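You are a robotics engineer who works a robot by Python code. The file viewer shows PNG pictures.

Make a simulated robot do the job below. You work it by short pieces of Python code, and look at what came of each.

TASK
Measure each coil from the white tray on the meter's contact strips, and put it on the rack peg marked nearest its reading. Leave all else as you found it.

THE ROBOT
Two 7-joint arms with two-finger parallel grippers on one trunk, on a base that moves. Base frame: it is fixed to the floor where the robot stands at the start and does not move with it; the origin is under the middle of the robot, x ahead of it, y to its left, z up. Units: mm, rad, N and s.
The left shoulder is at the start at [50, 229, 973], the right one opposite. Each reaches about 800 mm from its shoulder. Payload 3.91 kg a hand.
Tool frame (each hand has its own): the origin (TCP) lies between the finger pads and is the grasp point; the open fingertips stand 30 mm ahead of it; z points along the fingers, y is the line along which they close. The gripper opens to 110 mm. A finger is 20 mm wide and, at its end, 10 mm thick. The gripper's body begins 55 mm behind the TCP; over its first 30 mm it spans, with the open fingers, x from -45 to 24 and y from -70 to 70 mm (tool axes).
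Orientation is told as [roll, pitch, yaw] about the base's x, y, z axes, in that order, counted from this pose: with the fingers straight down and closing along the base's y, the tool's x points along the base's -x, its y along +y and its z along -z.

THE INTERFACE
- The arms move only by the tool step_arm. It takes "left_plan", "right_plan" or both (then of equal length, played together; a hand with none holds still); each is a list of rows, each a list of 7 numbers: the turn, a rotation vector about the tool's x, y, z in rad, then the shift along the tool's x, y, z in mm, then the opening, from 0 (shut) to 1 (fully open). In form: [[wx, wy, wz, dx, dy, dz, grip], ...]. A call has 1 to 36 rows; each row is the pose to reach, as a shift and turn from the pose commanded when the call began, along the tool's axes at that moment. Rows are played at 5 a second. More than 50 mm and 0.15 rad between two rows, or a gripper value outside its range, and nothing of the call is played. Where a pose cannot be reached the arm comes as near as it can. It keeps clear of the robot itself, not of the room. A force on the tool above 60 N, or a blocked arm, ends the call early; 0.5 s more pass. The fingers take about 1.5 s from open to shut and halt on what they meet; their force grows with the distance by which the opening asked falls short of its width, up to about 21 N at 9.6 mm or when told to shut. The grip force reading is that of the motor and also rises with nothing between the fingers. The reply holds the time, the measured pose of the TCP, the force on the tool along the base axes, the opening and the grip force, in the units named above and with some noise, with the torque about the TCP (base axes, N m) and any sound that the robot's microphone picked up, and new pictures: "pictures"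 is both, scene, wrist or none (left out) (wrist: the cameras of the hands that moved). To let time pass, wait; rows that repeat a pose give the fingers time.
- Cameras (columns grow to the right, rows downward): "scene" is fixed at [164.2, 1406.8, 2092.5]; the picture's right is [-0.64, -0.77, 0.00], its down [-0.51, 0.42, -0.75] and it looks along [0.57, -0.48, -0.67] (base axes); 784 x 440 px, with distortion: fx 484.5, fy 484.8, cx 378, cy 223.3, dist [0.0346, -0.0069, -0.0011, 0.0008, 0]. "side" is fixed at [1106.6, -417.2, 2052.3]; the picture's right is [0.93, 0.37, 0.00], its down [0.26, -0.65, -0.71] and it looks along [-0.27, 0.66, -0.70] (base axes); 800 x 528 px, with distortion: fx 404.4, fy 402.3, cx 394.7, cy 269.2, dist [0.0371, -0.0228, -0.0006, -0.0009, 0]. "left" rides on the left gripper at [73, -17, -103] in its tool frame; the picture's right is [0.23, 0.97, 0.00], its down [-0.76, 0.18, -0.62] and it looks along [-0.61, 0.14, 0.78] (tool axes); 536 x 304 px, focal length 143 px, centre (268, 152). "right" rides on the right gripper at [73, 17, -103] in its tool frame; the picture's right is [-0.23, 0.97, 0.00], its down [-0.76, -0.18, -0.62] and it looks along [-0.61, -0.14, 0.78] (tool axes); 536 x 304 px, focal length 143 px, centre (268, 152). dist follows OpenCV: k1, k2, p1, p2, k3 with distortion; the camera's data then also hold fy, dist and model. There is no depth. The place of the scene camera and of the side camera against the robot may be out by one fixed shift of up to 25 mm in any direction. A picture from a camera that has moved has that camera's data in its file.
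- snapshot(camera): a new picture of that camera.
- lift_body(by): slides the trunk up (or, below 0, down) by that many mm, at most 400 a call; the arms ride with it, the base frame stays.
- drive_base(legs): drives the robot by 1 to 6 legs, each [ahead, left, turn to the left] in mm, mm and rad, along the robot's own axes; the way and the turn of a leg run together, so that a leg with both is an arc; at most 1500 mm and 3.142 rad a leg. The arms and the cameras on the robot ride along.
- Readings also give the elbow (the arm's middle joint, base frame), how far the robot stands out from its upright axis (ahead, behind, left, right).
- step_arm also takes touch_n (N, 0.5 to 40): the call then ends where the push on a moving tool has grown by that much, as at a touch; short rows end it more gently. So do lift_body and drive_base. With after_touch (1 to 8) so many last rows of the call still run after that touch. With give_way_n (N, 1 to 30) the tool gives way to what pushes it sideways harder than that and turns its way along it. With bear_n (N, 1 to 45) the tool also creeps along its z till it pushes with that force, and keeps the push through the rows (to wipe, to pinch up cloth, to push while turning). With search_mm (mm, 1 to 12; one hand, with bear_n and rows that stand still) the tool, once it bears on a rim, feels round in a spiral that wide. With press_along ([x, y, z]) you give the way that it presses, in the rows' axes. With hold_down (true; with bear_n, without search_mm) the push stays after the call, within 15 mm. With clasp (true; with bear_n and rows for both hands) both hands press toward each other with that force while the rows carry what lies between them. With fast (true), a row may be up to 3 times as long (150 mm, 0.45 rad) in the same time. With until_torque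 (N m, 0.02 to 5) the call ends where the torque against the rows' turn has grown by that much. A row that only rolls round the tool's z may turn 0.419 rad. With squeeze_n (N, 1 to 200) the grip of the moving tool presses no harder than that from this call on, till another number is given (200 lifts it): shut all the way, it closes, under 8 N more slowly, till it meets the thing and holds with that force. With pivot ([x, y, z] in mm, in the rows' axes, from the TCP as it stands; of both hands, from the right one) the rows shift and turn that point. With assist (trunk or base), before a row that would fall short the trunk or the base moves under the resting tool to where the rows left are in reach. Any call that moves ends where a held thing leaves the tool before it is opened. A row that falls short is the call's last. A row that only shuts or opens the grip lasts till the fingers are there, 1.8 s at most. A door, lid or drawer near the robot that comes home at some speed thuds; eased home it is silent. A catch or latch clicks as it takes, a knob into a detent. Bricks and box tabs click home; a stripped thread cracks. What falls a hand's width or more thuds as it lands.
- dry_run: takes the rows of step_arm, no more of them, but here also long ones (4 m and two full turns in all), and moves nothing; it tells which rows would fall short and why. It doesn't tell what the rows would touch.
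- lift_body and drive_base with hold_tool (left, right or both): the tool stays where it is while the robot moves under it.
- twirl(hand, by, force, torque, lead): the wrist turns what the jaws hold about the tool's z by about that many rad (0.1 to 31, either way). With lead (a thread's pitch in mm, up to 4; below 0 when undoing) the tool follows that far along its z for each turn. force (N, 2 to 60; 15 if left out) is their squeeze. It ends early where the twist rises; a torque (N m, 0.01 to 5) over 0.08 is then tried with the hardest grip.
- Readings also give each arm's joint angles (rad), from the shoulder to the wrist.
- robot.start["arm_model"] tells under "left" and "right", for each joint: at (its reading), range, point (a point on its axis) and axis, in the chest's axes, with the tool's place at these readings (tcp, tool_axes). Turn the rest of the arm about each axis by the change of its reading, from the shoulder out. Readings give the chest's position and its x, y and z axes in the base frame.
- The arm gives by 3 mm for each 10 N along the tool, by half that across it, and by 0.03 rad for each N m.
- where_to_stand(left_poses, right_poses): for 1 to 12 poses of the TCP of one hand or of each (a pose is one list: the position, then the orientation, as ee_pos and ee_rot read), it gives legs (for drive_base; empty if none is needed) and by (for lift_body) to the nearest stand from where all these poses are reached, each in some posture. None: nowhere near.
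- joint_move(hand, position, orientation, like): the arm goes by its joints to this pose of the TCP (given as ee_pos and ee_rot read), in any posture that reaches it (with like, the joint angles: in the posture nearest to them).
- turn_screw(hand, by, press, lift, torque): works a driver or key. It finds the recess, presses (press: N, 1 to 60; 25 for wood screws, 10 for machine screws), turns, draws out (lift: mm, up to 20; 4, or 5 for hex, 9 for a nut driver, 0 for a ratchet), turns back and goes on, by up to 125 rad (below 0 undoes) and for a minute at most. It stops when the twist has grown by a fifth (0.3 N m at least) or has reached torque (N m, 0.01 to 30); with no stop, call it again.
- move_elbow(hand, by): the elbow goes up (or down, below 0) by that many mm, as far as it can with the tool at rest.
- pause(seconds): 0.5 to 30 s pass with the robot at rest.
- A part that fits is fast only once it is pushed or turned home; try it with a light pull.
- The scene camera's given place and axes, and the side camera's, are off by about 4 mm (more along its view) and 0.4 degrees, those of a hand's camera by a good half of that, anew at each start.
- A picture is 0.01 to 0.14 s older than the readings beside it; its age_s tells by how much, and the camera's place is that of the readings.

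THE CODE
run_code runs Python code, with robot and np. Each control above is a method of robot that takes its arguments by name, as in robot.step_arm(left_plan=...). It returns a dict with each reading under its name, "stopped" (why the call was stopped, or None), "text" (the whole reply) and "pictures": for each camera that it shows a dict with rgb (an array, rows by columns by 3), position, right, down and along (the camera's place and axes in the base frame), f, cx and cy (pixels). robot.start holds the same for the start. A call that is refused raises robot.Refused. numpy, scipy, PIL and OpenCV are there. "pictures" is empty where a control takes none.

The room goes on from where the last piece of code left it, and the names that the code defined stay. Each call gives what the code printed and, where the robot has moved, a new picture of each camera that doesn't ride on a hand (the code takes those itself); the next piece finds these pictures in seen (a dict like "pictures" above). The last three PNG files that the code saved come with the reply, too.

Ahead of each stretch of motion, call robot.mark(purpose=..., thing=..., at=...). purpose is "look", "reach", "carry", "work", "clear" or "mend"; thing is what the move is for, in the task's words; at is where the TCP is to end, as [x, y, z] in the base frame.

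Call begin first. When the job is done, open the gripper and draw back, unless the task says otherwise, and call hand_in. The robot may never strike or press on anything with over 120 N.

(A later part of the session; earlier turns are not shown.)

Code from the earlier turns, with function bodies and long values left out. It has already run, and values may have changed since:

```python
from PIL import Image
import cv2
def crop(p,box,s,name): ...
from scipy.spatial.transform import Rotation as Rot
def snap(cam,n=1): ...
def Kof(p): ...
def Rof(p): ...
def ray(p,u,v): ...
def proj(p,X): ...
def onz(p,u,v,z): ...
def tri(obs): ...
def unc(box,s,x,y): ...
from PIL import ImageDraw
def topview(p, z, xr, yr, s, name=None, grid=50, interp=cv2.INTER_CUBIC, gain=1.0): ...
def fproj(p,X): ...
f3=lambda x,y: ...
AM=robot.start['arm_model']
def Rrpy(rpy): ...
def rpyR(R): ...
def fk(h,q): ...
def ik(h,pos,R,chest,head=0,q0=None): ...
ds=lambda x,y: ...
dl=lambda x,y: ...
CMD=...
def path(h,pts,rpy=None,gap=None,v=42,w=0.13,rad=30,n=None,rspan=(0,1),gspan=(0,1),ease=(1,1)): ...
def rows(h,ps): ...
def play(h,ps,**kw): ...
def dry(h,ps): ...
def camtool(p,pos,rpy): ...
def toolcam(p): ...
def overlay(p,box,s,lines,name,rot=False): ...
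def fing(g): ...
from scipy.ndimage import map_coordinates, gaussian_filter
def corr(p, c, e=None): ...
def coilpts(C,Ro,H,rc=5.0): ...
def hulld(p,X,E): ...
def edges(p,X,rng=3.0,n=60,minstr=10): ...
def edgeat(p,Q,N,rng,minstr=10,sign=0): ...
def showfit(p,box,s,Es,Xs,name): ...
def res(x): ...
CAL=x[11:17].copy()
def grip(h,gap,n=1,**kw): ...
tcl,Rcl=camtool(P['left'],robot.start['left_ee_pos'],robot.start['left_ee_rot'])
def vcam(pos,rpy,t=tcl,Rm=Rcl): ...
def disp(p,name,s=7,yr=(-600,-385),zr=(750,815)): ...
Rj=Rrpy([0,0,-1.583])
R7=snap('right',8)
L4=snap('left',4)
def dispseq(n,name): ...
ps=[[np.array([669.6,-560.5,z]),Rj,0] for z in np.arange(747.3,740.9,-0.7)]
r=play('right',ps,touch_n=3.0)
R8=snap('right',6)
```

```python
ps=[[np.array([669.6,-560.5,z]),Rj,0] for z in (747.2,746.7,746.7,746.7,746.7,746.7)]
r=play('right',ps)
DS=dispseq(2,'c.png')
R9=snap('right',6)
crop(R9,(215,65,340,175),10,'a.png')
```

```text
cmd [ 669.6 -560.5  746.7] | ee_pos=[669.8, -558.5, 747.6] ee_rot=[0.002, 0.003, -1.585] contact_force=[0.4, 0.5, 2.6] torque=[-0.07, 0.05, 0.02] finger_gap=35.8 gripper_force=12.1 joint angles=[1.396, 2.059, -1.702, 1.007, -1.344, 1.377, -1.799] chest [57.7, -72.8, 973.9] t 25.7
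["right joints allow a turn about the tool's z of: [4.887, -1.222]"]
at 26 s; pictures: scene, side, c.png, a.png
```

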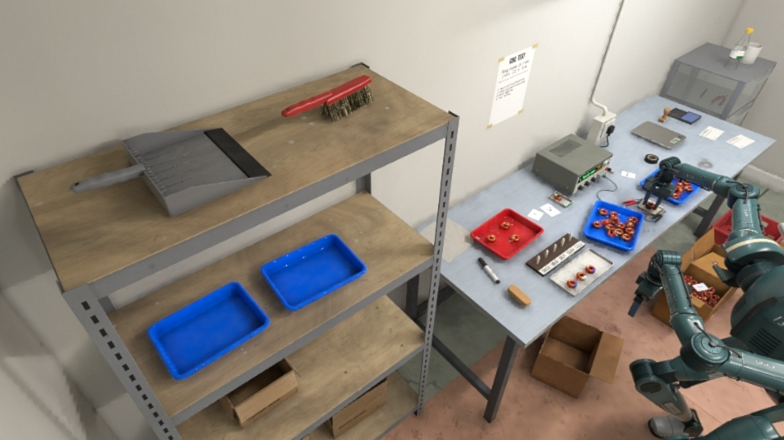

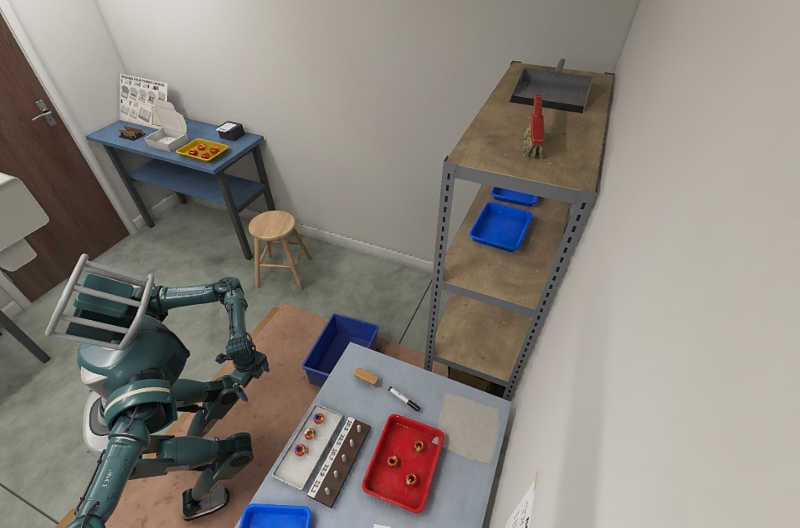

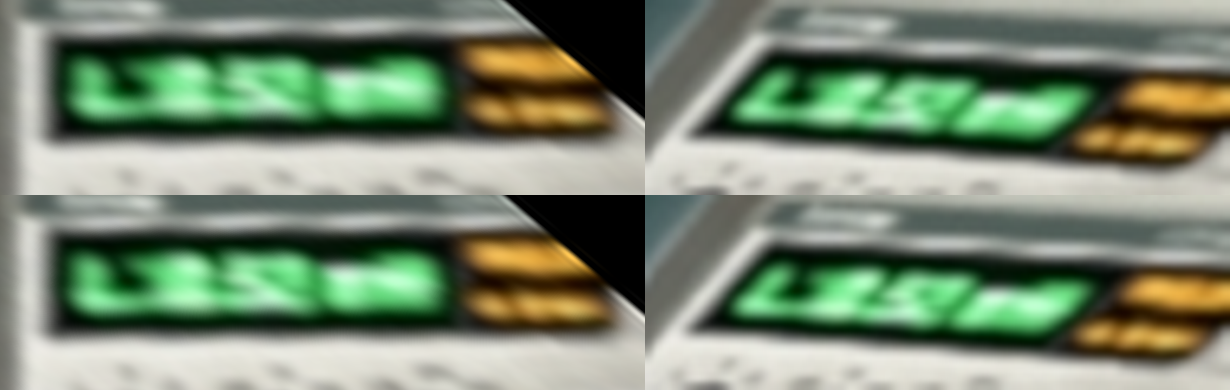

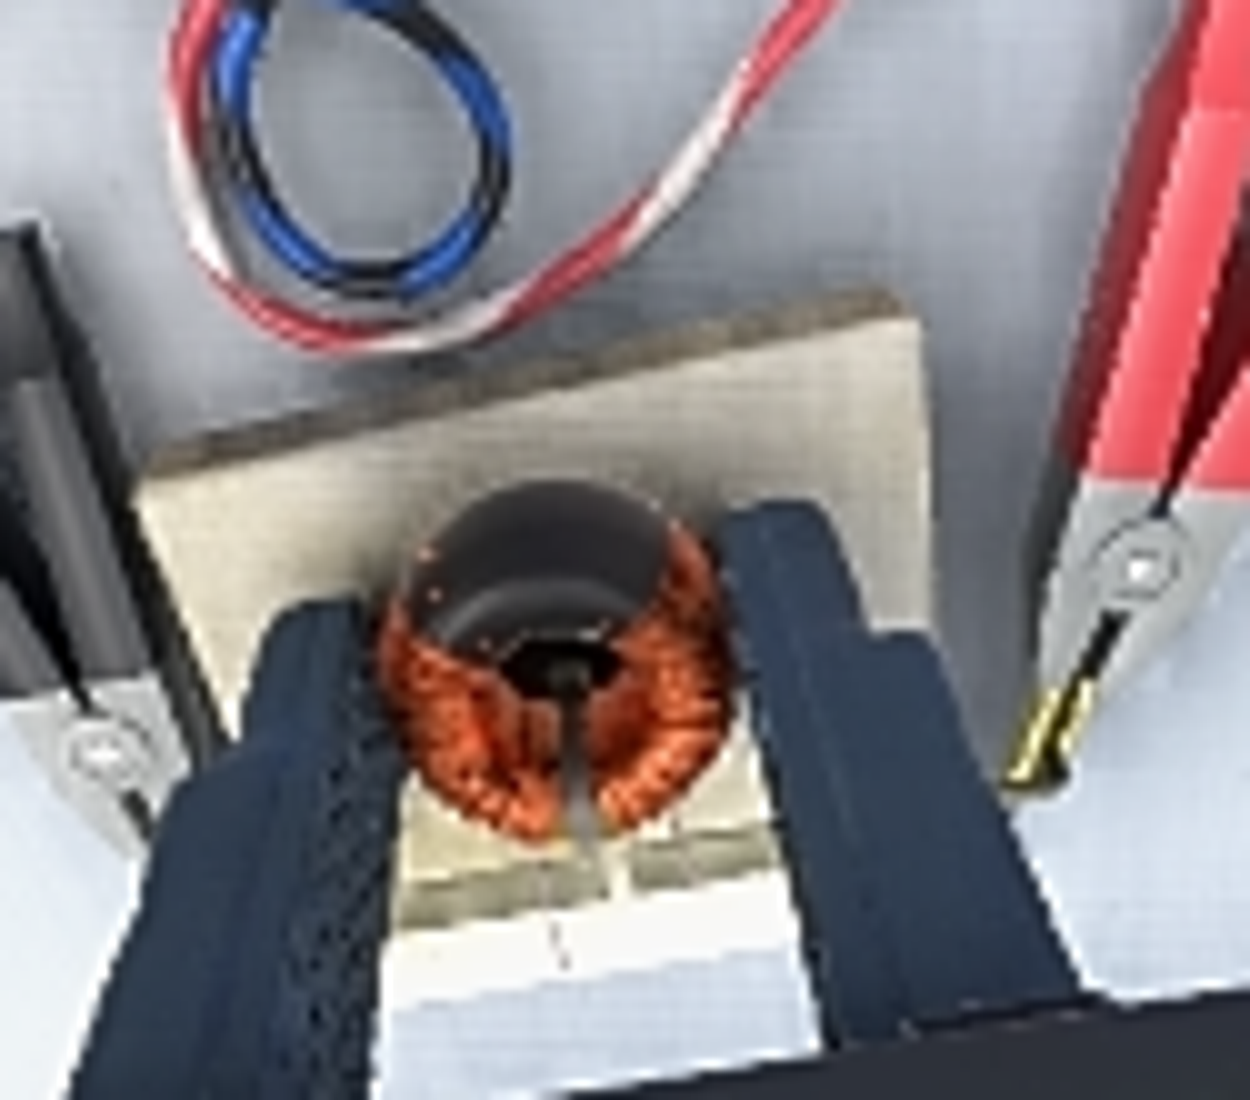

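```python
A1=snap('left',16)
r=robot.pause(seconds=1.0);print(r['right_contact_force'],r['right_torque'],r['right_ee_pos'])
A2=snap('left',16)
from scipy.signal import fftconvolve
def lum(p): return p['rgbf']@np.array([.299,.587,.114])
def rl(Y,sig,n=40):
    e=Y.copy()
    for i in range(n): e=e*gaussian_filter(Y/(gaussian_filter(e,sig)+1e-6),sig)
    return e
out=[]
for A in (A1,A2):
    Y=lum(A)+1
    for E in (Y,rl(Y,0.9,60)):
        q=dict(A);q['rgbf']=np.repeat(E[...,None],3,2)
        raw=np.array(Image.fromarray(np.clip(q['rgbf'],0,255).astype(np.uint8)).crop((0,238,90,268)).rotate(180).resize((780,260),Image.LANCZOS))
        out.append(np.hstack([disp(q,None,s=4),raw]))
Image.fromarray(np.vstack(out)).save('a.png')
from PIL import ImageFont
for f in ('DejaVuSans-Bold.ttf','DejaVuSansMono-Bold.ttf','DejaVuSans.ttf','LiberationSans-Bold.ttf'):
    try: print(ImageFont.truetype(f,20).path)
    except Exception as e: print(f,e)
print(ImageFont.load_default(20).getname())
```

```text
[0.0, -0.7, 2.0] [-0.03, 0.01, -0.03] [669.7, -558.5, 747.6]
DejaVuSans-Bold.ttf cannot open resource
DejaVuSansMono-Bold.ttf cannot open resource
DejaVuSans.ttf cannot open resource
LiberationSans-Bold.ttf cannot open resource
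('Aileron', 'Regular')
at 27 s; pictures: scene, side, a.png
```

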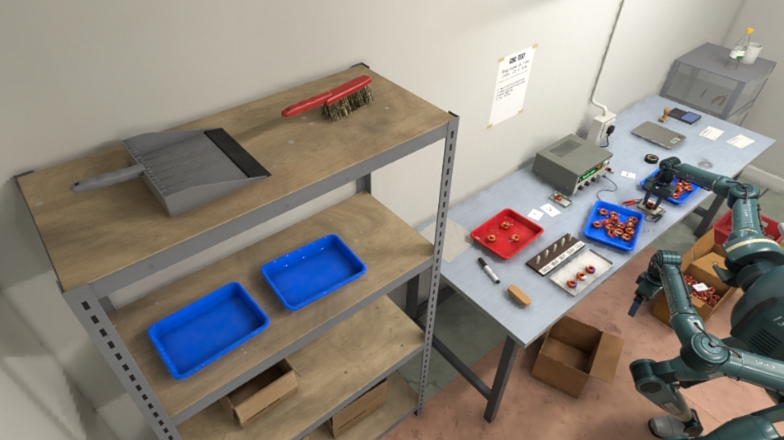

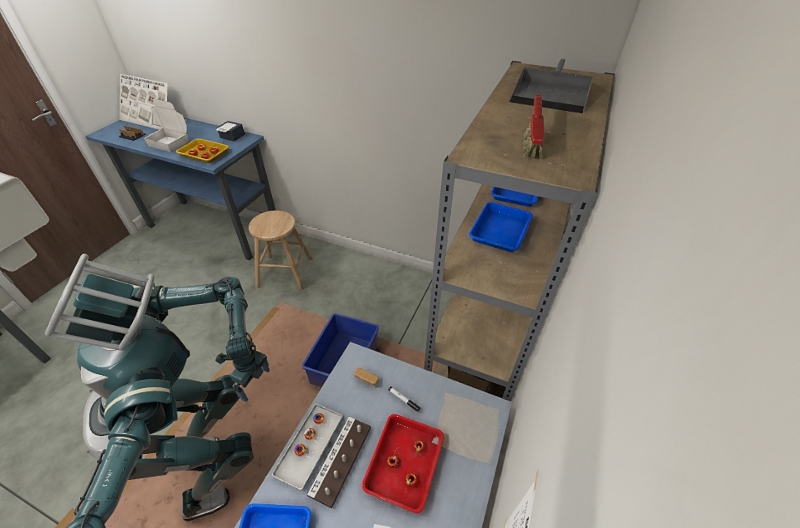

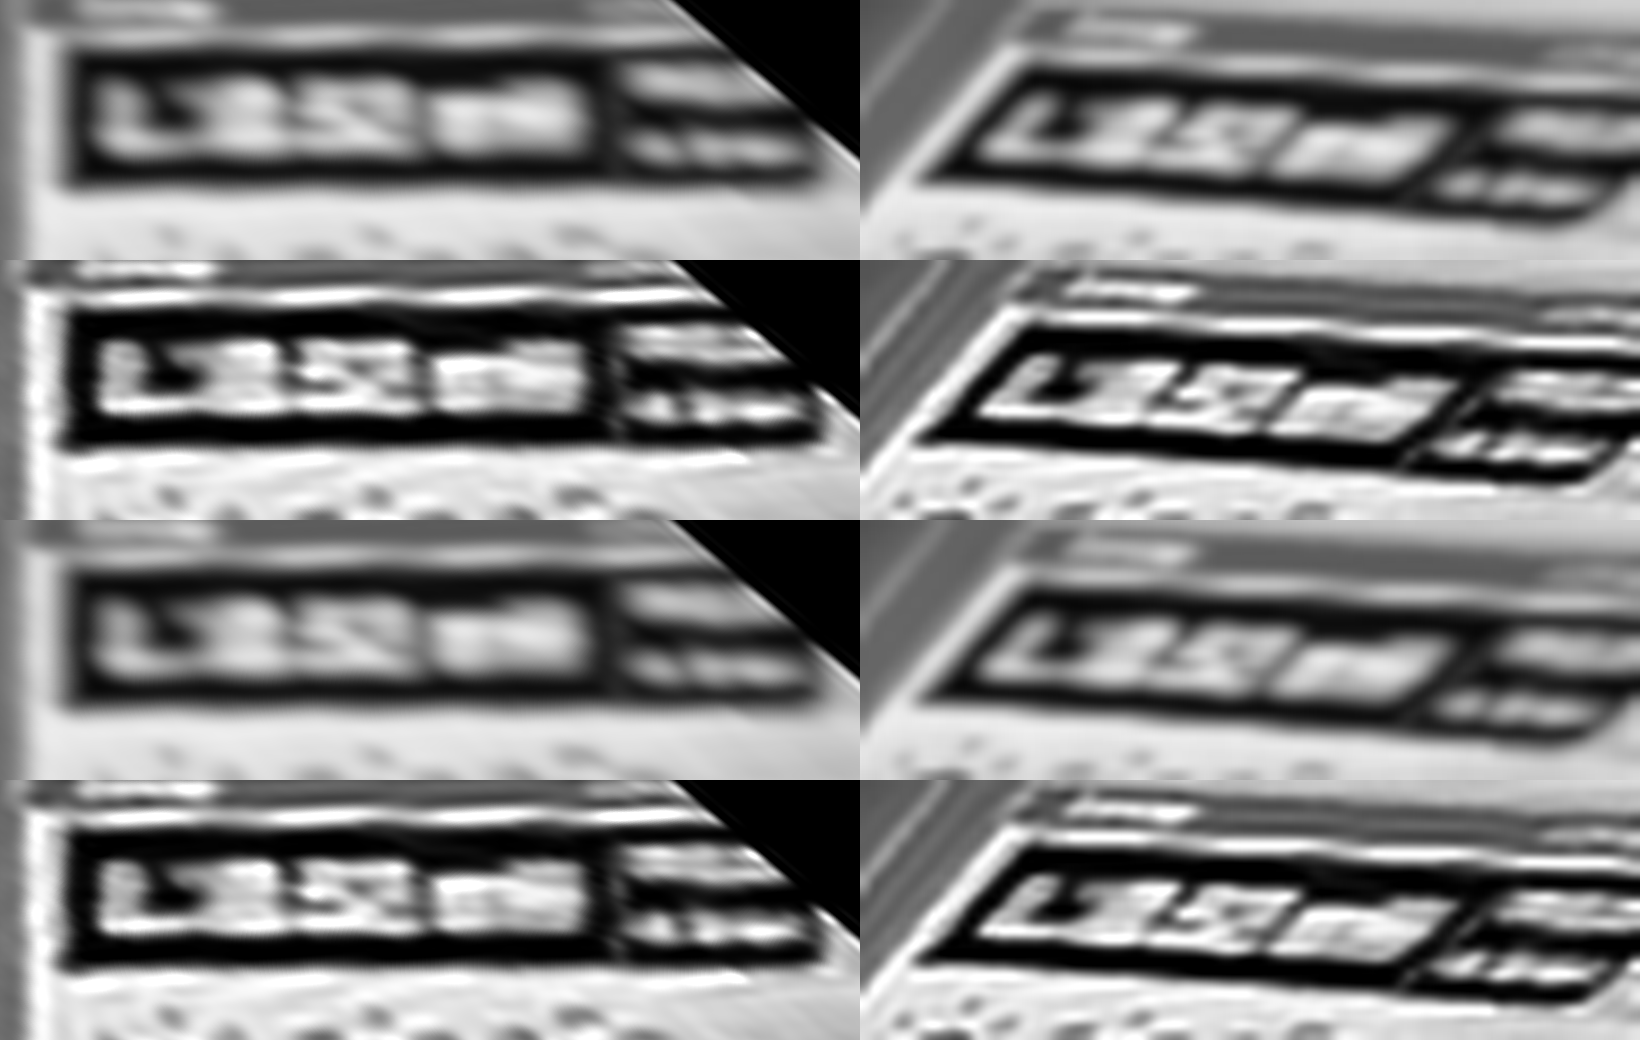

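```python
from scipy.optimize import differential_evolution
CH=np.array([57.8,-72.5,973.7]);HD=0.841;RZ=Rot.from_euler('z',HD).as_matrix()
def fkv(h,Q):
    m=AM[h];n=len(Q);R=np.tile(np.eye(3),(n,1,1));t=np.zeros((n,3));pts=[]
    for i in range(7):
        a=np.array(m['axis'][i]);a=a/np.linalg.norm(a);p=np.array(m['point'][i])
        pts.append(R@p+t)
        Ri=Rot.from_rotvec(a*(Q[:,i:i+1]-m['at'][i])).as_matrix()
        t=np.einsum('nij,nj->ni',R,p-Ri@p)+t;R=R@Ri
    return (R@np.array(m['tcp'])+t)@RZ.T+CH,RZ@R@np.array(m['tool_axes']).T,np.stack(pts,1)@RZ.T+CH
def spheres(h,Q):
    T,R,pts=fkv(h,Q);S=[];rad=[]
    for a in (.5,.75,1): S.append(pts[:,1]+(pts[:,3]-pts[:,1])*a);rad.append(55)
    for a in (.2,.4,.6,.8,1): S.append(pts[:,3]+(pts[:,5]-pts[:,3])*a);rad.append(42)
    sy=1 if h=='right' else -1
    for p,rr in (([0,0,-130],45),([-10,45,-80],40),([-10,-45,-80],40),([76,17*sy,-108],25),([0,60 if h=='left' else 28,10],22),([0,-60 if h=='left' else -28,10],22),([0,60 if h=='left' else 28,-25],22),([0,-60 if h=='left' else -28,-25],22)):
        S.append(T+R@np.array(p,float));rad.append(rr)
    return np.stack(S,1),np.array(rad),T,R
qj=np.array([1.396,2.059,-1.702,1.007,-1.344,1.377,-1.799]);qt=np.array([1.127,1.3,-1.264,1.8,-1.637,1.449,-1.805])
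QR=[qj]
for ps_ in ([628,74,738,0,0,.05],[628,74,815,0,0,.05],[627,17,738,0,0,-.12],[627,17,815,0,0,-.12],[626,-41,738,0,0,.05],[626,-41,815,0,0,.05],[630,-120,815,0,0,-.3],[640,-220,815,0,0,-.6],[650,-350,815,0,0,-1],[772,88,745,0,0,0],[772,88,800,0,0,0],[770,-15,745,0,0,0],[768,-118,745,0,0,0],[700,80,800,0,0,0]):
    QR.append(ik('right',ps_[:3],Rrpy(ps_[3:]),CH,HD,qt)[0])
SR,radR,_,_=spheres('right',np.array(QR));SJ=SR[0];SRf=SR.reshape(-1,3);radRf=np.tile(radR,len(QR))
m=Image.new('L',(536,304),0);ImageDraw.Draw(m).polygon([(x/3,y/3) for x,y in [(180,912),(190,860),(395,620),(368,555),(440,463),(478,460),(555,368),(590,360),(615,327),(650,330),(650,380),(588,490),(990,552),(943,440),(965,400),(1040,460),(1105,568),(1125,572),(1200,682),(1345,912)]],fill=255)
from scipy.ndimage import distance_transform_edt as edt
mk=np.pad(np.array(m)>0,300,constant_values=True);SD=edt(~mk)-edt(mk)
DB=np.array([[946,-432,773],[946,-432,797],[946,-495,773],[946,-495,797],[946,-470,785],[946,-471,785],[946,-470,786.]])
def evalL(Q,park=True,full=False):
    S,rad,T,R=spheres('left',Q);C=T+R@tcl;M=R@Rcl
    Xc=np.einsum('nki,nij->nkj',DB[None]-C[:,None],M);z=np.maximum(Xc[...,2],20);uv=143.2*Xc[...,:2]/z[...,None]+[268,152]
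    sd=map_coordinates(SD,[uv[:,:4,1]+300,uv[:,:4,0]+300],order=1,mode='nearest').min(1)
    pen=np.maximum(0,7-sd)*.02
    J=np.stack([uv[:,5]-uv[:,4],uv[:,6]-uv[:,4]],-1);Ji=np.linalg.pinv(J)
    bh=np.linalg.norm(Ji[:,0],axis=1);bv=np.linalg.norm(Ji[:,1],axis=1)
    O,ro=(SRf,radRf) if park else (SJ,radR)
    cl=(np.linalg.norm(S[:,:,None]-O[None,None],axis=-1)-rad[None,:,None]-ro).min((1,2));pen+=np.maximum(0,35-cl)*.05
    Lc=(S[:,2:]-CH)@RZ;dt=np.linalg.norm(np.maximum(np.abs(Lc-[0,0,50])-[80,200,330],0),axis=-1)-70-rad[2:];pen+=np.maximum(0,25-dt.min(1))*.05
    tb=(np.hypot(np.maximum(560-S[...,0],0),np.maximum(S[...,2]-730,0))-rad).min(1);pen+=np.maximum(0,35-tb)*.05
    d=DB[3]-C;d/=np.linalg.norm(d,axis=1)[:,None];los=(np.linalg.norm(np.cross(SJ[None]-C[:,None],d[:,None]),axis=-1)-radR).min(1);pen+=np.maximum(0,20-los)*.05
    pen+=np.maximum(0,790-C[:,2])*.05
    cost=np.clip(np.sqrt(bh**2+0.6*bv**2),1,9)
    if full: return dict(T=T[0],rpy=rpyR(R[0]),C=C[0],uv=uv[0,:4].round(0).tolist(),bh=bh[0],bv=bv[0],cl=cl[0],dt=dt.min(),tb=tb[0],pen=pen[0],cost=cost[0])
    return cost+pen+0.02*np.linalg.norm(Q-qL,axis=1)
qL=np.array([1.6,-0.236,-1.445,1.442,1.581,-1.695,0.827])
print('now',evalL(qL[None],full=True))
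bnd=[(a+.06,b-.06) for a,b in AM['left']['range']];bnd[3]=(0.45,2.4)
for park in (True,False):
  for seed in (0,1,2):
    s=differential_evolution(lambda X:evalL(X.T,park),bnd,vectorized=True,updating='deferred',popsize=25,maxiter=250,seed=seed,polish=False,tol=1e-4)
    print(park,s.x,evalL(s.x[None],park,True))
```

```text
now {'T': array([400.35,  69.73, 831.51]), 'rpy': array([ 0.  , -0.  , -0.01]), 'C': array([327.52,  52.87, 935.16]), 'uv': [[68.0, 247.0], [59.0, 257.0], [44.0, 246.0], [33.0, 255.0]], 'bh': np.float64(3.338852475017659), 'bv': np.float64(2.3816054065502623), 'cl': np.float64(78.41614168797147), 'dt': np.float64(96.28347209310698), 'tb': np.float64(161.4896908238329), 'pen': np.float64(0.0), 'cost': np.float64(3.814598594536155)}
True [ 1.49 -0.28  1.24  0.82  0.94  0.05 -0.99] {'T': array([ 294.77,  767.18, 1025.31]), 'rpy': array([-1.72, -0.32,  3.  ]), 'C': array([ 348.3 ,  653.  , 1004.63]), 'uv': [[460.0, 20.0], [290.0, 17.0], [391.0, 231.0], [222.0, 228.0]], 'bh': np.float64(0.29770816747343126), 'bv': np.float64(0.1480911424421017), 'cl': np.float64(354.573774979931), 'dt': np.float64(147.59074614225767), 'tb': np.float64(318.7660914198769), 'pen': np.float64(1.3447189375217565), 'cost': np.float64(1.0)}
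True [ 1.51 -0.09 -1.69  1.59  2.39 -0.82 -1.86] {'T': array([373.83, -53.31, 815.84]), 'rpy': array([ 0.8 , -0.69, -2.59]), 'C': array([408.54,  69.68, 816.05]), 'uv': [[529.0, 12.0], [532.0, 22.0], [493.0, 30.0], [496.0, 39.0]], 'bh': np.float64(1.678402429752026), 'bv': np.float64(2.500245152228399), 'cl': np.float64(58.77232234797637), 'dt': np.float64(32.497342040203904), 'tb': np.float64(147.1769591625568), 'pen': np.float64(0.061552950022637554), 'cost': np.float64(2.562766124511261)}
True [ 1.73 -0.33 -2.18  1.86 -0.6  -1.7  -1.9 ] {'T': array([441.68,  30.93, 916.03]), 'rpy': array([-2.15,  0.46,  1.28]), 'C': array([325.27, -21.39, 909.59]), 'uv': [[492.0, 40.0], [486.0, 33.0], [528.0, 16.0], [522.0, 9.0]], 'bh': np.float64(1.4534156440305694), 'bv': np.float64(2.508723404312412), 'cl': np.float64(37.29934380832398), 'dt': np.float64(32.567708141434196), 'tb': np.float64(146.65528114624814), 'pen': np.float64(0.0), 'cost': np.float64(2.426650552906147)}
False [ 1.05  1.8  -1.27  1.88 -0.8  -1.66 -1.88] {'T': array([-207.73,  608.2 , 1078.53]), 'rpy': array([-2.7 ,  0.61,  2.89]), 'C': array([-117.71,  522.45, 1048.96]), 'uv': [[447.0, 164.0], [410.0, -1.0], [112.0, 180.0], [75.0, 15.0]], 'bh': np.float64(0.19055301437677344), 'bv': np.float64(0.14418485595315977), 'cl': np.float64(643.9860144046679), 'dt': np.float64(210.4605417946492), 'tb': np.float64(682.1862859361299), 'pen': np.float64(0.16126361557133123), 'cost': np.float64(1.0)}
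False [ 1.07  0.79 -1.5   1.01 -0.83 -1.74 -1.71] {'T': array([ 51.49, 707.7 , 857.6 ]), 'rpy': array([-2.58,  0.72,  2.8 ]), 'C': array([128.3 , 606.17, 846.5 ]), 'uv': [[356.0, 285.0], [314.0, 118.0], [83.0, 338.0], [42.0, 171.0]], 'bh': np.float64(0.22735306320173215), 'bv': np.float64(0.13995118354602057), 'cl': np.float64(614.6280440941352), 'dt': np.float64(167.86967583949752), 'tb': np.float64(400.6578040762213), 'pen': np.float64(1.5103918694787115), 'cost': np.float64(1.0)}
False [ 1.35 -0.3  -1.64  1.55 -2.73  1.17 -1.51] {'T': array([524.53,  19.99, 799.73]), 'rpy': array([-0.45, -0.93,  0.62]), 'C': array([406.17, -28.13, 802.06]), 'uv': [[51.0, 28.0], [47.0, 37.0], [10.0, 6.0], [5.0, 17.0]], 'bh': np.float64(1.3343287248313915), 'bv': np.float64(2.2383729977008917), 'cl': np.float64(252.36766374146026), 'dt': np.float64(72.76273279091151), 'tb': np.float64(41.80988991365627), 'pen': np.float64(0.012501721735420688), 'cost': np.float64(2.187834854830696)}
at 27 s; pictures: none, as the robot has not moved
```

```python
def evalL(Q,park=True,full=False,wq=0.04):
    S,rad,T,R=spheres('left',Q);C=T+R@tcl;M=R@Rcl
    Xc=np.einsum('nki,nij->nkj',DB[None]-C[:,None],M);dist=np.linalg.norm(Xc,axis=-1);z=np.maximum(Xc[...,2],0.2*dist);uv=143.2*Xc[...,:2]/z[...,None]+[268,152]
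    sd=map_coordinates(SD,[uv[:,:4,1]+300,uv[:,:4,0]+300],order=1,mode='nearest').min(1)
    pen=np.maximum(0,7-sd)*.04+np.maximum(0,0.4-Xc[:,4,2]/dist[:,4])*20
    J=np.stack([uv[:,5]-uv[:,4],uv[:,6]-uv[:,4]],-1);Ji=np.linalg.pinv(J)
    bh=np.linalg.norm(Ji[:,0],axis=1);bv=np.linalg.norm(Ji[:,1],axis=1)
    O,ro=(SRf,radRf) if park else (SJ,radR)
    cl=(np.linalg.norm(S[:,:,None]-O[None,None],axis=-1)-rad[None,:,None]-ro).min((1,2));pen+=np.maximum(0,35-cl)*.05
    Lc=(S[:,2:]-CH)@RZ;dt=np.linalg.norm(np.maximum(np.abs(Lc-[0,0,50])-[70,150,330],0),axis=-1)-70-rad[2:];pen+=np.maximum(0,25-dt.min(1))*.05
    tb=(np.hypot(np.maximum(560-S[...,0],0),np.maximum(S[...,2]-725,0))-rad).min(1);pen+=np.maximum(0,35-tb)*.05
    d=DB[3]-C;d/=np.linalg.norm(d,axis=1)[:,None];los=(np.linalg.norm(np.cross(SJ[None]-C[:,None],d[:,None]),axis=-1)-radR).min(1);pen+=np.maximum(0,20-los)*.05
    pen+=np.maximum(0,780-C[:,2])*.05
    cost=np.clip(np.sqrt(bh**2+1.0*bv**2),1,9)
    if full: return ' '.join(f'{k}={np.round(v,2).tolist()}' for k,v in dict(T=T[0].round(),rpy=rpyR(R[0]),C=C[0].round(),uv=uv[0,:4].round(0),bh=bh[0],bv=bv[0],cl=cl[0],dt=dt.min(),tb=tb[0],pen=pen[0],cost=cost[0]).items())
    return cost+pen+wq*np.linalg.norm(Q-qL,axis=1)
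for park in (True,False):
  for seed,wd in ((0,0.7),(1,1.2),(2,1.8),(3,2.6),(4,9),(5,9)):
    b=[(max(a,q-wd),min(c,q+wd)) for (a,c),q in zip(bnd,qL)]
    s=differential_evolution(lambda X:evalL(X.T,park),b,vectorized=True,updating='deferred',popsize=15,maxiter=500,seed=seed,polish=False,tol=1e-4,recombination=0.9)
    print(park,wd,s.x,evalL(s.x[None],park,True))
```

```text
True 0.7 [ 2.26 -0.34 -1.52  1.54  1.14 -1.27  1.42] T=[491.0, 7.0, 1032.0] rpy=[0.3, -1.05, -0.03] C=[372.0, -36.0, 1016.0] uv=[[46.0, 15.0], [48.0, 26.0], [6.0, 6.0], [9.0, 18.0]] bh=1.69 bv=2.24 cl=35.01 dt=26.68 tb=275.51 pen=0.0 cost=2.8
True 1.2 [ 1.15 -0.34 -1.62  1.56  0.38 -1.25  1.72] T=[495.0, -22.0, 754.0] rpy=[-0.58, -0.71, 0.79] C=[382.0, -76.0, 780.0] uv=[[55.0, 33.0], [47.0, 40.0], [15.0, 6.0], [6.0, 13.0]] bh=1.33 bv=2.19 cl=35.03 dt=52.68 tb=38.07 pen=0.0 cost=2.57
True 1.8 [ 0.77 -0.34 -1.6   1.46  0.93 -0.9   1.97] T=[407.0, -166.0, 670.0] rpy=[-0.74, 0.42, 0.93] C=[343.0, -156.0, 780.0] uv=[[29.0, 43.0], [6.0, 36.0], [28.0, 15.0], [6.0, 6.0]] bh=2.37 bv=1.07 cl=107.01 dt=25.11 tb=82.32 pen=0.0 cost=2.6
True 2.6 [ 1.33 -0.34 -1.67  1.48  0.58 -1.64  0.91] T=[476.0, 88.0, 750.0] rpy=[0.61, -0.51, -0.24] C=[361.0, 41.0, 780.0] uv=[[44.0, 271.0], [44.0, 281.0], [6.0, 286.0], [6.0, 297.0]] bh=1.62 bv=2.42 cl=48.2 dt=88.32 tb=52.55 pen=0.0 cost=2.91
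True 9 [ 1.03 -0.34 -1.55  1.57  0.25 -1.3   1.58] T=[498.0, -18.0, 762.0] rpy=[-0.56, -0.78, 0.77] C=[383.0, -72.0, 780.0] uv=[[55.0, 32.0], [48.0, 40.0], [14.0, 6.0], [6.0, 14.0]] bh=1.29 bv=2.21 cl=35.0 dt=49.79 tb=41.87 pen=0.0 cost=2.56
True 9 [ 1.01 -0.34 -1.53  1.57  0.24 -1.31  1.56] T=[497.0, -18.0, 762.0] rpy=[-0.56, -0.78, 0.77] C=[383.0, -72.0, 780.0] uv=[[55.0, 32.0], [48.0, 40.0], [14.0, 6.0], [6.0, 14.0]] bh=1.29 bv=2.21 cl=35.03 dt=49.91 tb=41.83 pen=0.0 cost=2.57
False 0.7 [ 1.64 -0.34 -1.67  1.38  0.88 -1.    1.53] T=[552.0, 33.0, 839.0] rpy=[-0.39, -0.79, 0.53] C=[434.0, -10.0, 860.0] uv=[[53.0, 28.0], [46.0, 36.0], [13.0, 6.0], [6.0, 15.0]] bh=1.39 bv=2.25 cl=273.66 dt=132.46 tb=71.0 pen=0.0 cost=2.64
False 1.2 [ 1.29 -0.34 -1.6   1.47  0.38 -1.15  1.55] T=[540.0, 14.0, 798.0] rpy=[-0.46, -0.92, 0.62] C=[421.0, -33.0, 800.0] uv=[[52.0, 28.0], [48.0, 37.0], [11.0, 6.0], [6.0, 16.0]] bh=1.32 bv=2.19 cl=250.85 dt=93.86 tb=35.01 pen=0.0 cost=2.56
False 1.8 [ 1.26 -0.34 -1.59  1.46  0.34 -1.15  1.52] T=[543.0, 15.0, 798.0] rpy=[-0.46, -0.95, 0.61] C=[424.0, -32.0, 798.0] uv=[[52.0, 27.0], [48.0, 37.0], [10.0, 6.0], [6.0, 17.0]] bh=1.33 bv=2.19 cl=251.63 dt=94.32 tb=35.18 pen=0.0 cost=2.56
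False 2.6 [ 1.15 -0.34 -1.93  1.25 -1.02 -1.15 -1.77] T=[550.0, 26.0, 835.0] rpy=[-2.15, 0.66, 1.21] C=[431.0, -18.0, 846.0] uv=[[488.0, 38.0], [485.0, 28.0], [529.0, 17.0], [526.0, 6.0]] bh=1.38 bv=2.23 cl=272.89 dt=104.45 tb=35.19 pen=0.0 cost=2.62
False 9 [ 1.29 -0.34 -1.61  1.49  0.38 -1.16  1.58] T=[534.0, 10.0, 795.0] rpy=[-0.47, -0.92, 0.64] C=[416.0, -38.0, 798.0] uv=[[53.0, 28.0], [48.0, 38.0], [11.0, 6.0], [6.0, 16.0]] bh=1.31 bv=2.2 cl=246.68 dt=87.13 tb=35.08 pen=0.0 cost=2.56
False 9 [ 0.8  -0.34 -1.58  1.41 -1.47 -0.87 -2.34] T=[510.0, -43.0, 904.0] rpy=[-2.21, 0.33, 1.26] C=[395.0, -94.0, 881.0] uv=[[490.0, 42.0], [481.0, 36.0], [529.0, 13.0], [519.0, 6.0]] bh=1.35 bv=2.13 cl=183.05 dt=51.94 tb=92.16 pen=0.0 cost=2.52
at 27 s; pictures: none, as the robot has not moved
```

```python
qs=np.array([1.15,-0.33,-1.62,1.56,0.38,-1.25,1.72])
def ev2(Q):
    S,rad,T,R=spheres('left',Q);C=T+R@tcl
    tb=(np.hypot(np.maximum(560-S[...,0],0),np.maximum(S[...,2]-725,0))-rad).min(1)
    return evalL(Q,True)+np.maximum(0,790-C[:,2])*.05+np.maximum(0,45-tb)*.05
b=[(max(a,q-.5),min(c,q+.5)) for (a,c),q in zip(bnd,qs)];b[1]=(-0.32,0)
s=differential_evolution(lambda X:ev2(X.T),b,vectorized=True,updating='deferred',popsize=15,maxiter=500,seed=1,polish=False,tol=1e-4,recombination=0.9)
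print(s.x,evalL(s.x[None],True,True))
T_,R_,_=fkv('left',s.x[None]);TL=T_[0];RL=rpyR(R_[0]);print(TL,RL.round(3).tolist())
psL=path('left',[TL],RL);print(len(psL));dry('left',psL)
DX2=np.array([[946,-408,785],[946,-432,785],[946,-495,785],[946,-532,785]])
print(fproj(vcam(TL,RL),DX2))
# where the digits really are in the present picture
q=dict(A2);print(fproj(A2,DB[:4]))
overlay(A2,(0,232,90,272),12,[(DB[[0,1,3,2,0]],'red')],'a.png',rot=True)
```

```text
[ 1.1  -0.32 -1.56  1.61  0.37 -1.3   1.64] T=[489.0, -15.0, 763.0] rpy=[-0.56, -0.71, 0.77] C=[376.0, -69.0, 790.0] uv=[[55.0, 33.0], [47.0, 40.0], [15.0, 6.0], [6.0, 13.0]] bh=1.35 bv=2.22 cl=35.02 dt=52.58 tb=48.35 pen=0.0 cost=2.6
[489.   -15.44 763.23] [-0.558, -0.707, 0.772]
11
every row is in reach
[[ 64.25  45.06]
 [ 50.7   36.09]
 [ 10.68   9.61]
 [-16.38  -8.29]]
[[ 68.98 247.55]
 [ 60.08 256.96]
 [ 44.44 245.94]
 [ 34.23 255.47]]
at 27 s; pictures: scene, side, a.png
```

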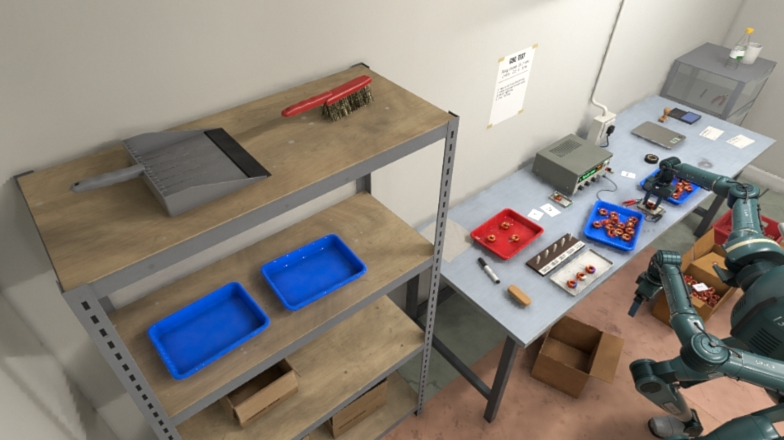

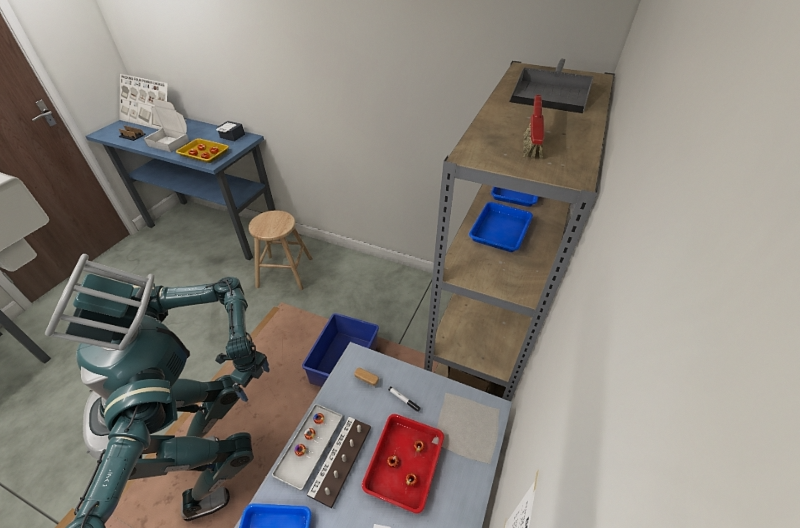

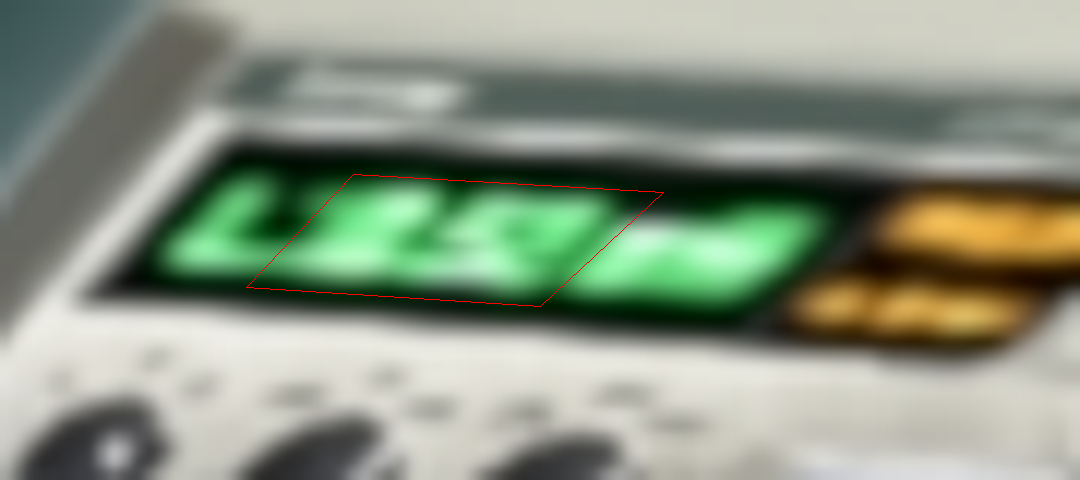

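```python
TL=np.array([484,-14,762.]);RL=np.array([-0.558,-0.707,0.764])
print(fproj(vcam(TL,RL),DB[:4]))
robot.mark(purpose="look",thing="the meter's reading",at=TL.tolist())
r=play('left',path('left',[TL],RL,w=0.11))
print(r['right_contact_force'],r['right_ee_pos'],r['left_elbow'])
def readimg(A,name,extra=None):
    out=[];Y=lum(A)+1
    for E in (Y,rl(Y,0.9,25),rl(Y,1.0,150)):
        q=dict(A);q['rgbf']=np.repeat(E[...,None],3,2)*0.9
        out.append(disp(q,None,s=6,yr=(-530,-395),zr=(765,805)))
    Image.fromarray(np.vstack(out)).save(name)
A3=snap('left',16)
readimg(A3,'b.png');crop(A3,(0,0,536,304),3,'a.png')
Image.fromarray(A3['rgb']).crop((0,0,90,70)).rotate(180).resize((900,700),Image.LANCZOS).save('c.png')
```

```text
[[58.34 35.87]
 [50.52 42.72]
 [20.46 10.36]
 [11.48 17.48]]
cmd [484. -14. 762.] | ee_pos=[483.1, -12.3, 761.0] ee_rot=[-0.554, -0.708, 0.76] contact_force=[-0.3, 0.0, -0.3] torque=[-0.02, 0.0, 0.04] finger_gap=110.0 gripper_force=0.1 joint angles=[1.332, -0.319, -1.707, 1.627, 0.511, -1.206, 1.859] chest [57.7, -72.7, 974.0] t 29.6
["left joints allow a turn about the tool's z of: [5.061, -1.571]"]
[0.0, -0.8, 3.0] [669.7, -558.5, 747.6] [193.2, 248.2, 904.2]
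at 30 s; pictures: scene, side, b.png, a.png, c.png
```

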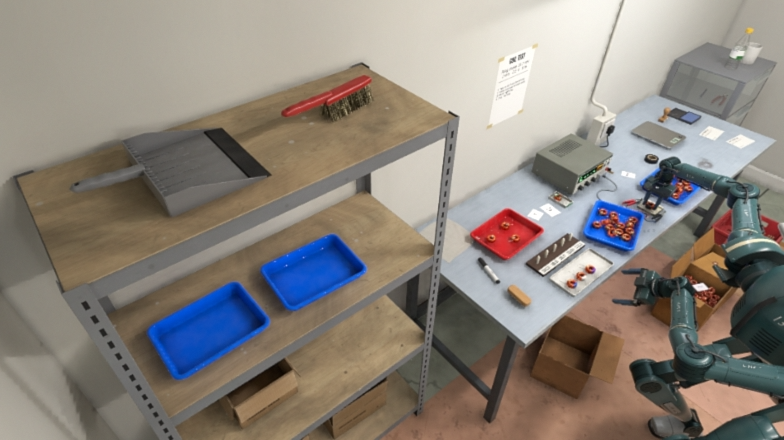

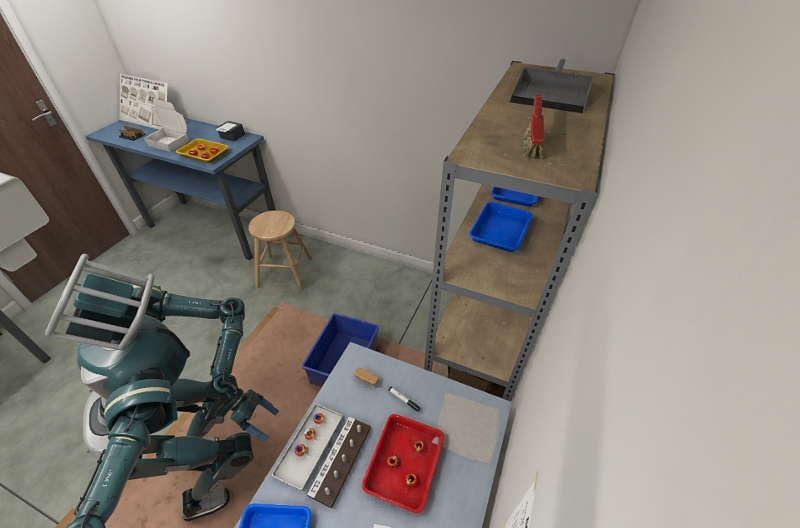

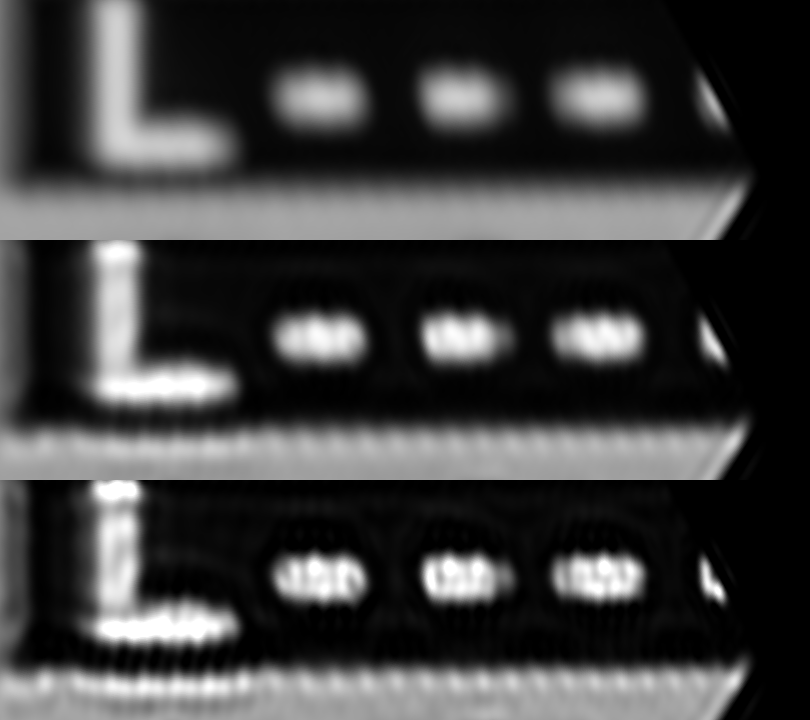

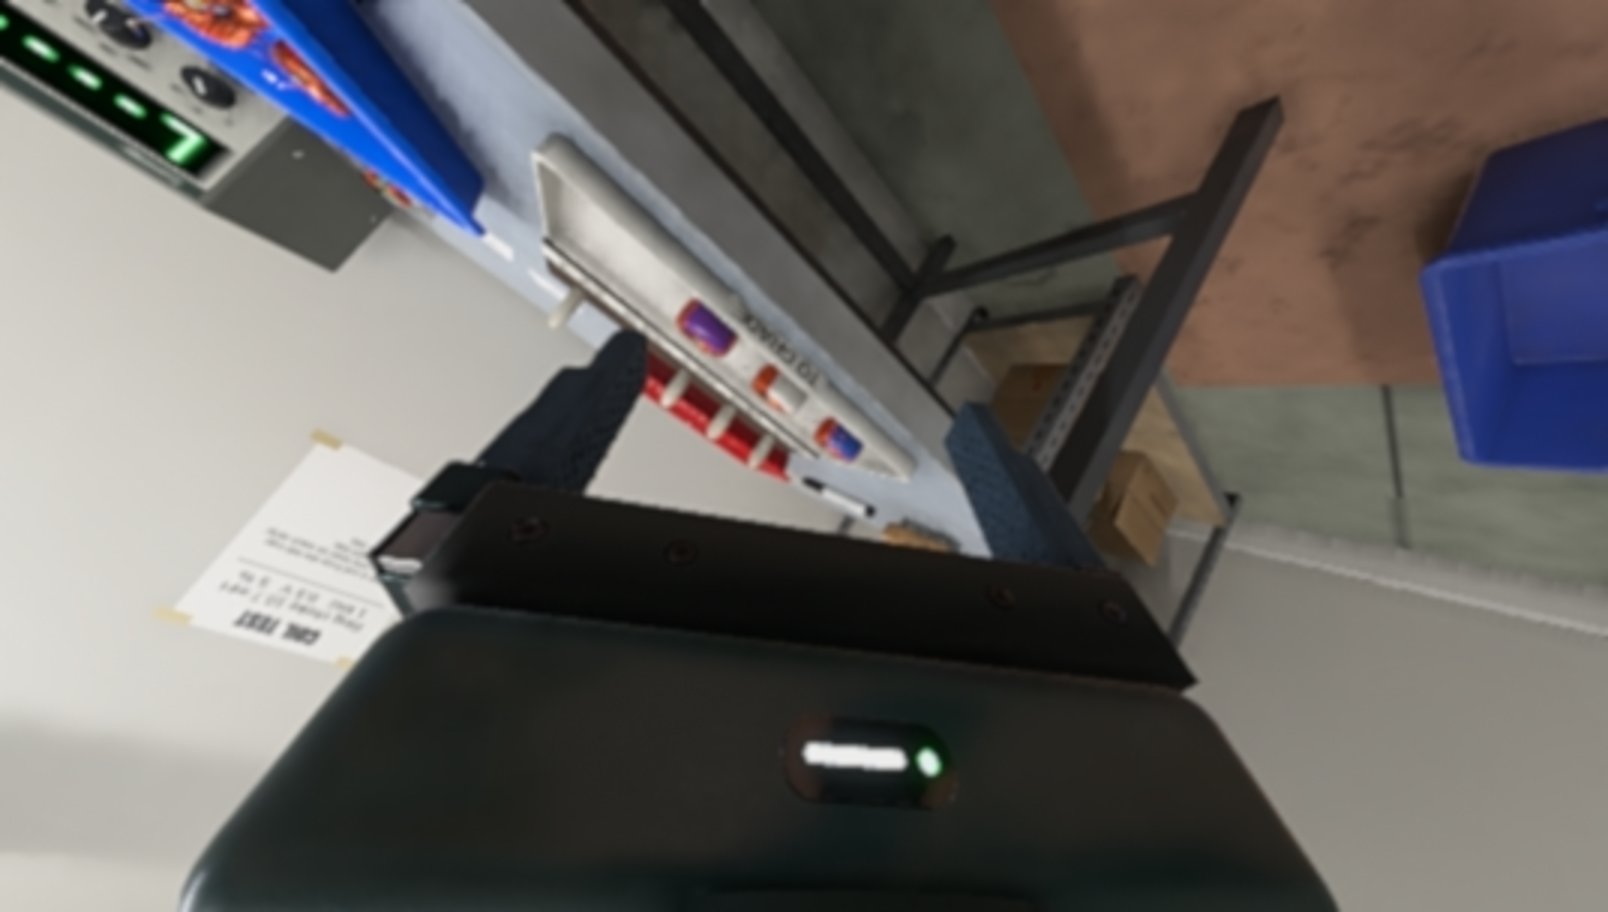

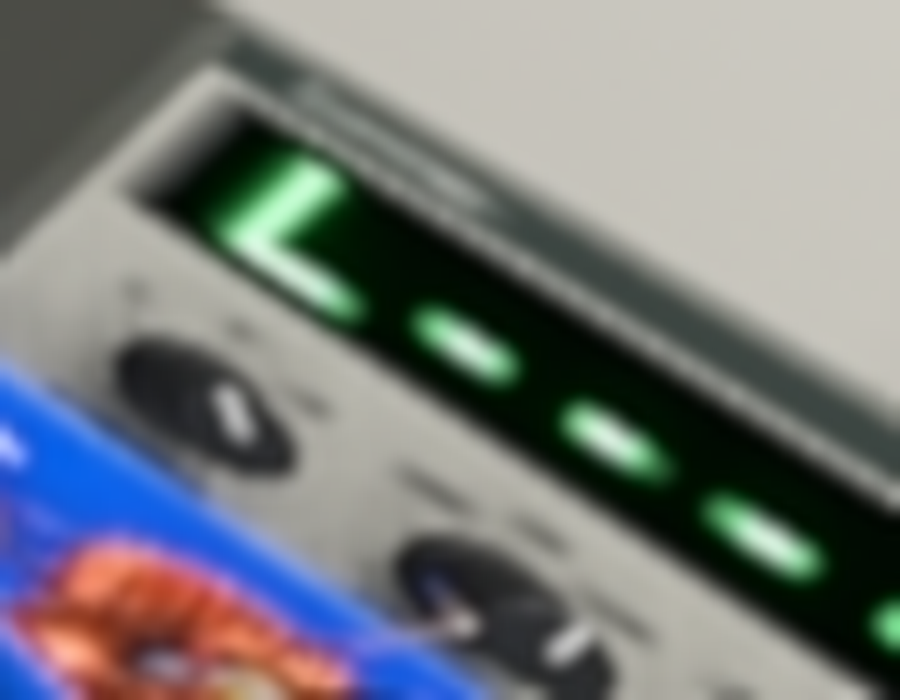

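```python
robot.mark(purpose="work",thing="hold the black-marked coil's leads on the contact strips",at=[669.6,-560,747])
r=robot.pause(seconds=1.0);print(r['right_contact_force'],r['right_torque'],r['right_ee_pos'],r['right_ee_rot'])
def readimg(A,name):
    out=[];Y=lum(A)+1
    for E in (Y,rl(Y,0.9,25),rl(Y,1.0,120)):
        q=dict(A);q['rgbf']=np.repeat(E[...,None],3,2)*0.9
        out.append(disp(q,None,s=6,yr=(-530,-395),zr=(770,812)))
    Image.fromarray(np.vstack(out)).save(name)
A3=snap('left',16);readimg(A3,'b.png')
R10=snap('right',6);crop(R10,(215,65,340,175),10,'a.png')
# the notice on the wall
s=3;Z,Y=np.meshgrid(1350-(np.arange(380*s)+.5)/s,50-(np.arange(400*s)+.5)/s,indexing='ij')
uv=fproj(A3,np.stack([np.full_like(Y,1230),Y,Z],-1).reshape(-1,3)).reshape(Y.shape+(2,)).astype(np.float32)
Image.fromarray(np.clip(cv2.remap(rl(lum(A3)+1,0.9,60).astype(np.float32),uv[...,0],uv[...,1],cv2.INTER_LANCZOS4),0,255).astype(np.uint8)).save('c.png')
```

```text
[0.0, -0.6, 1.9] [-0.02, 0.03, 0.02] [669.7, -558.5, 747.6] [0.002, 0.003, -1.585]
at 31 s; pictures: scene, side, b.png, a.png, c.png
```

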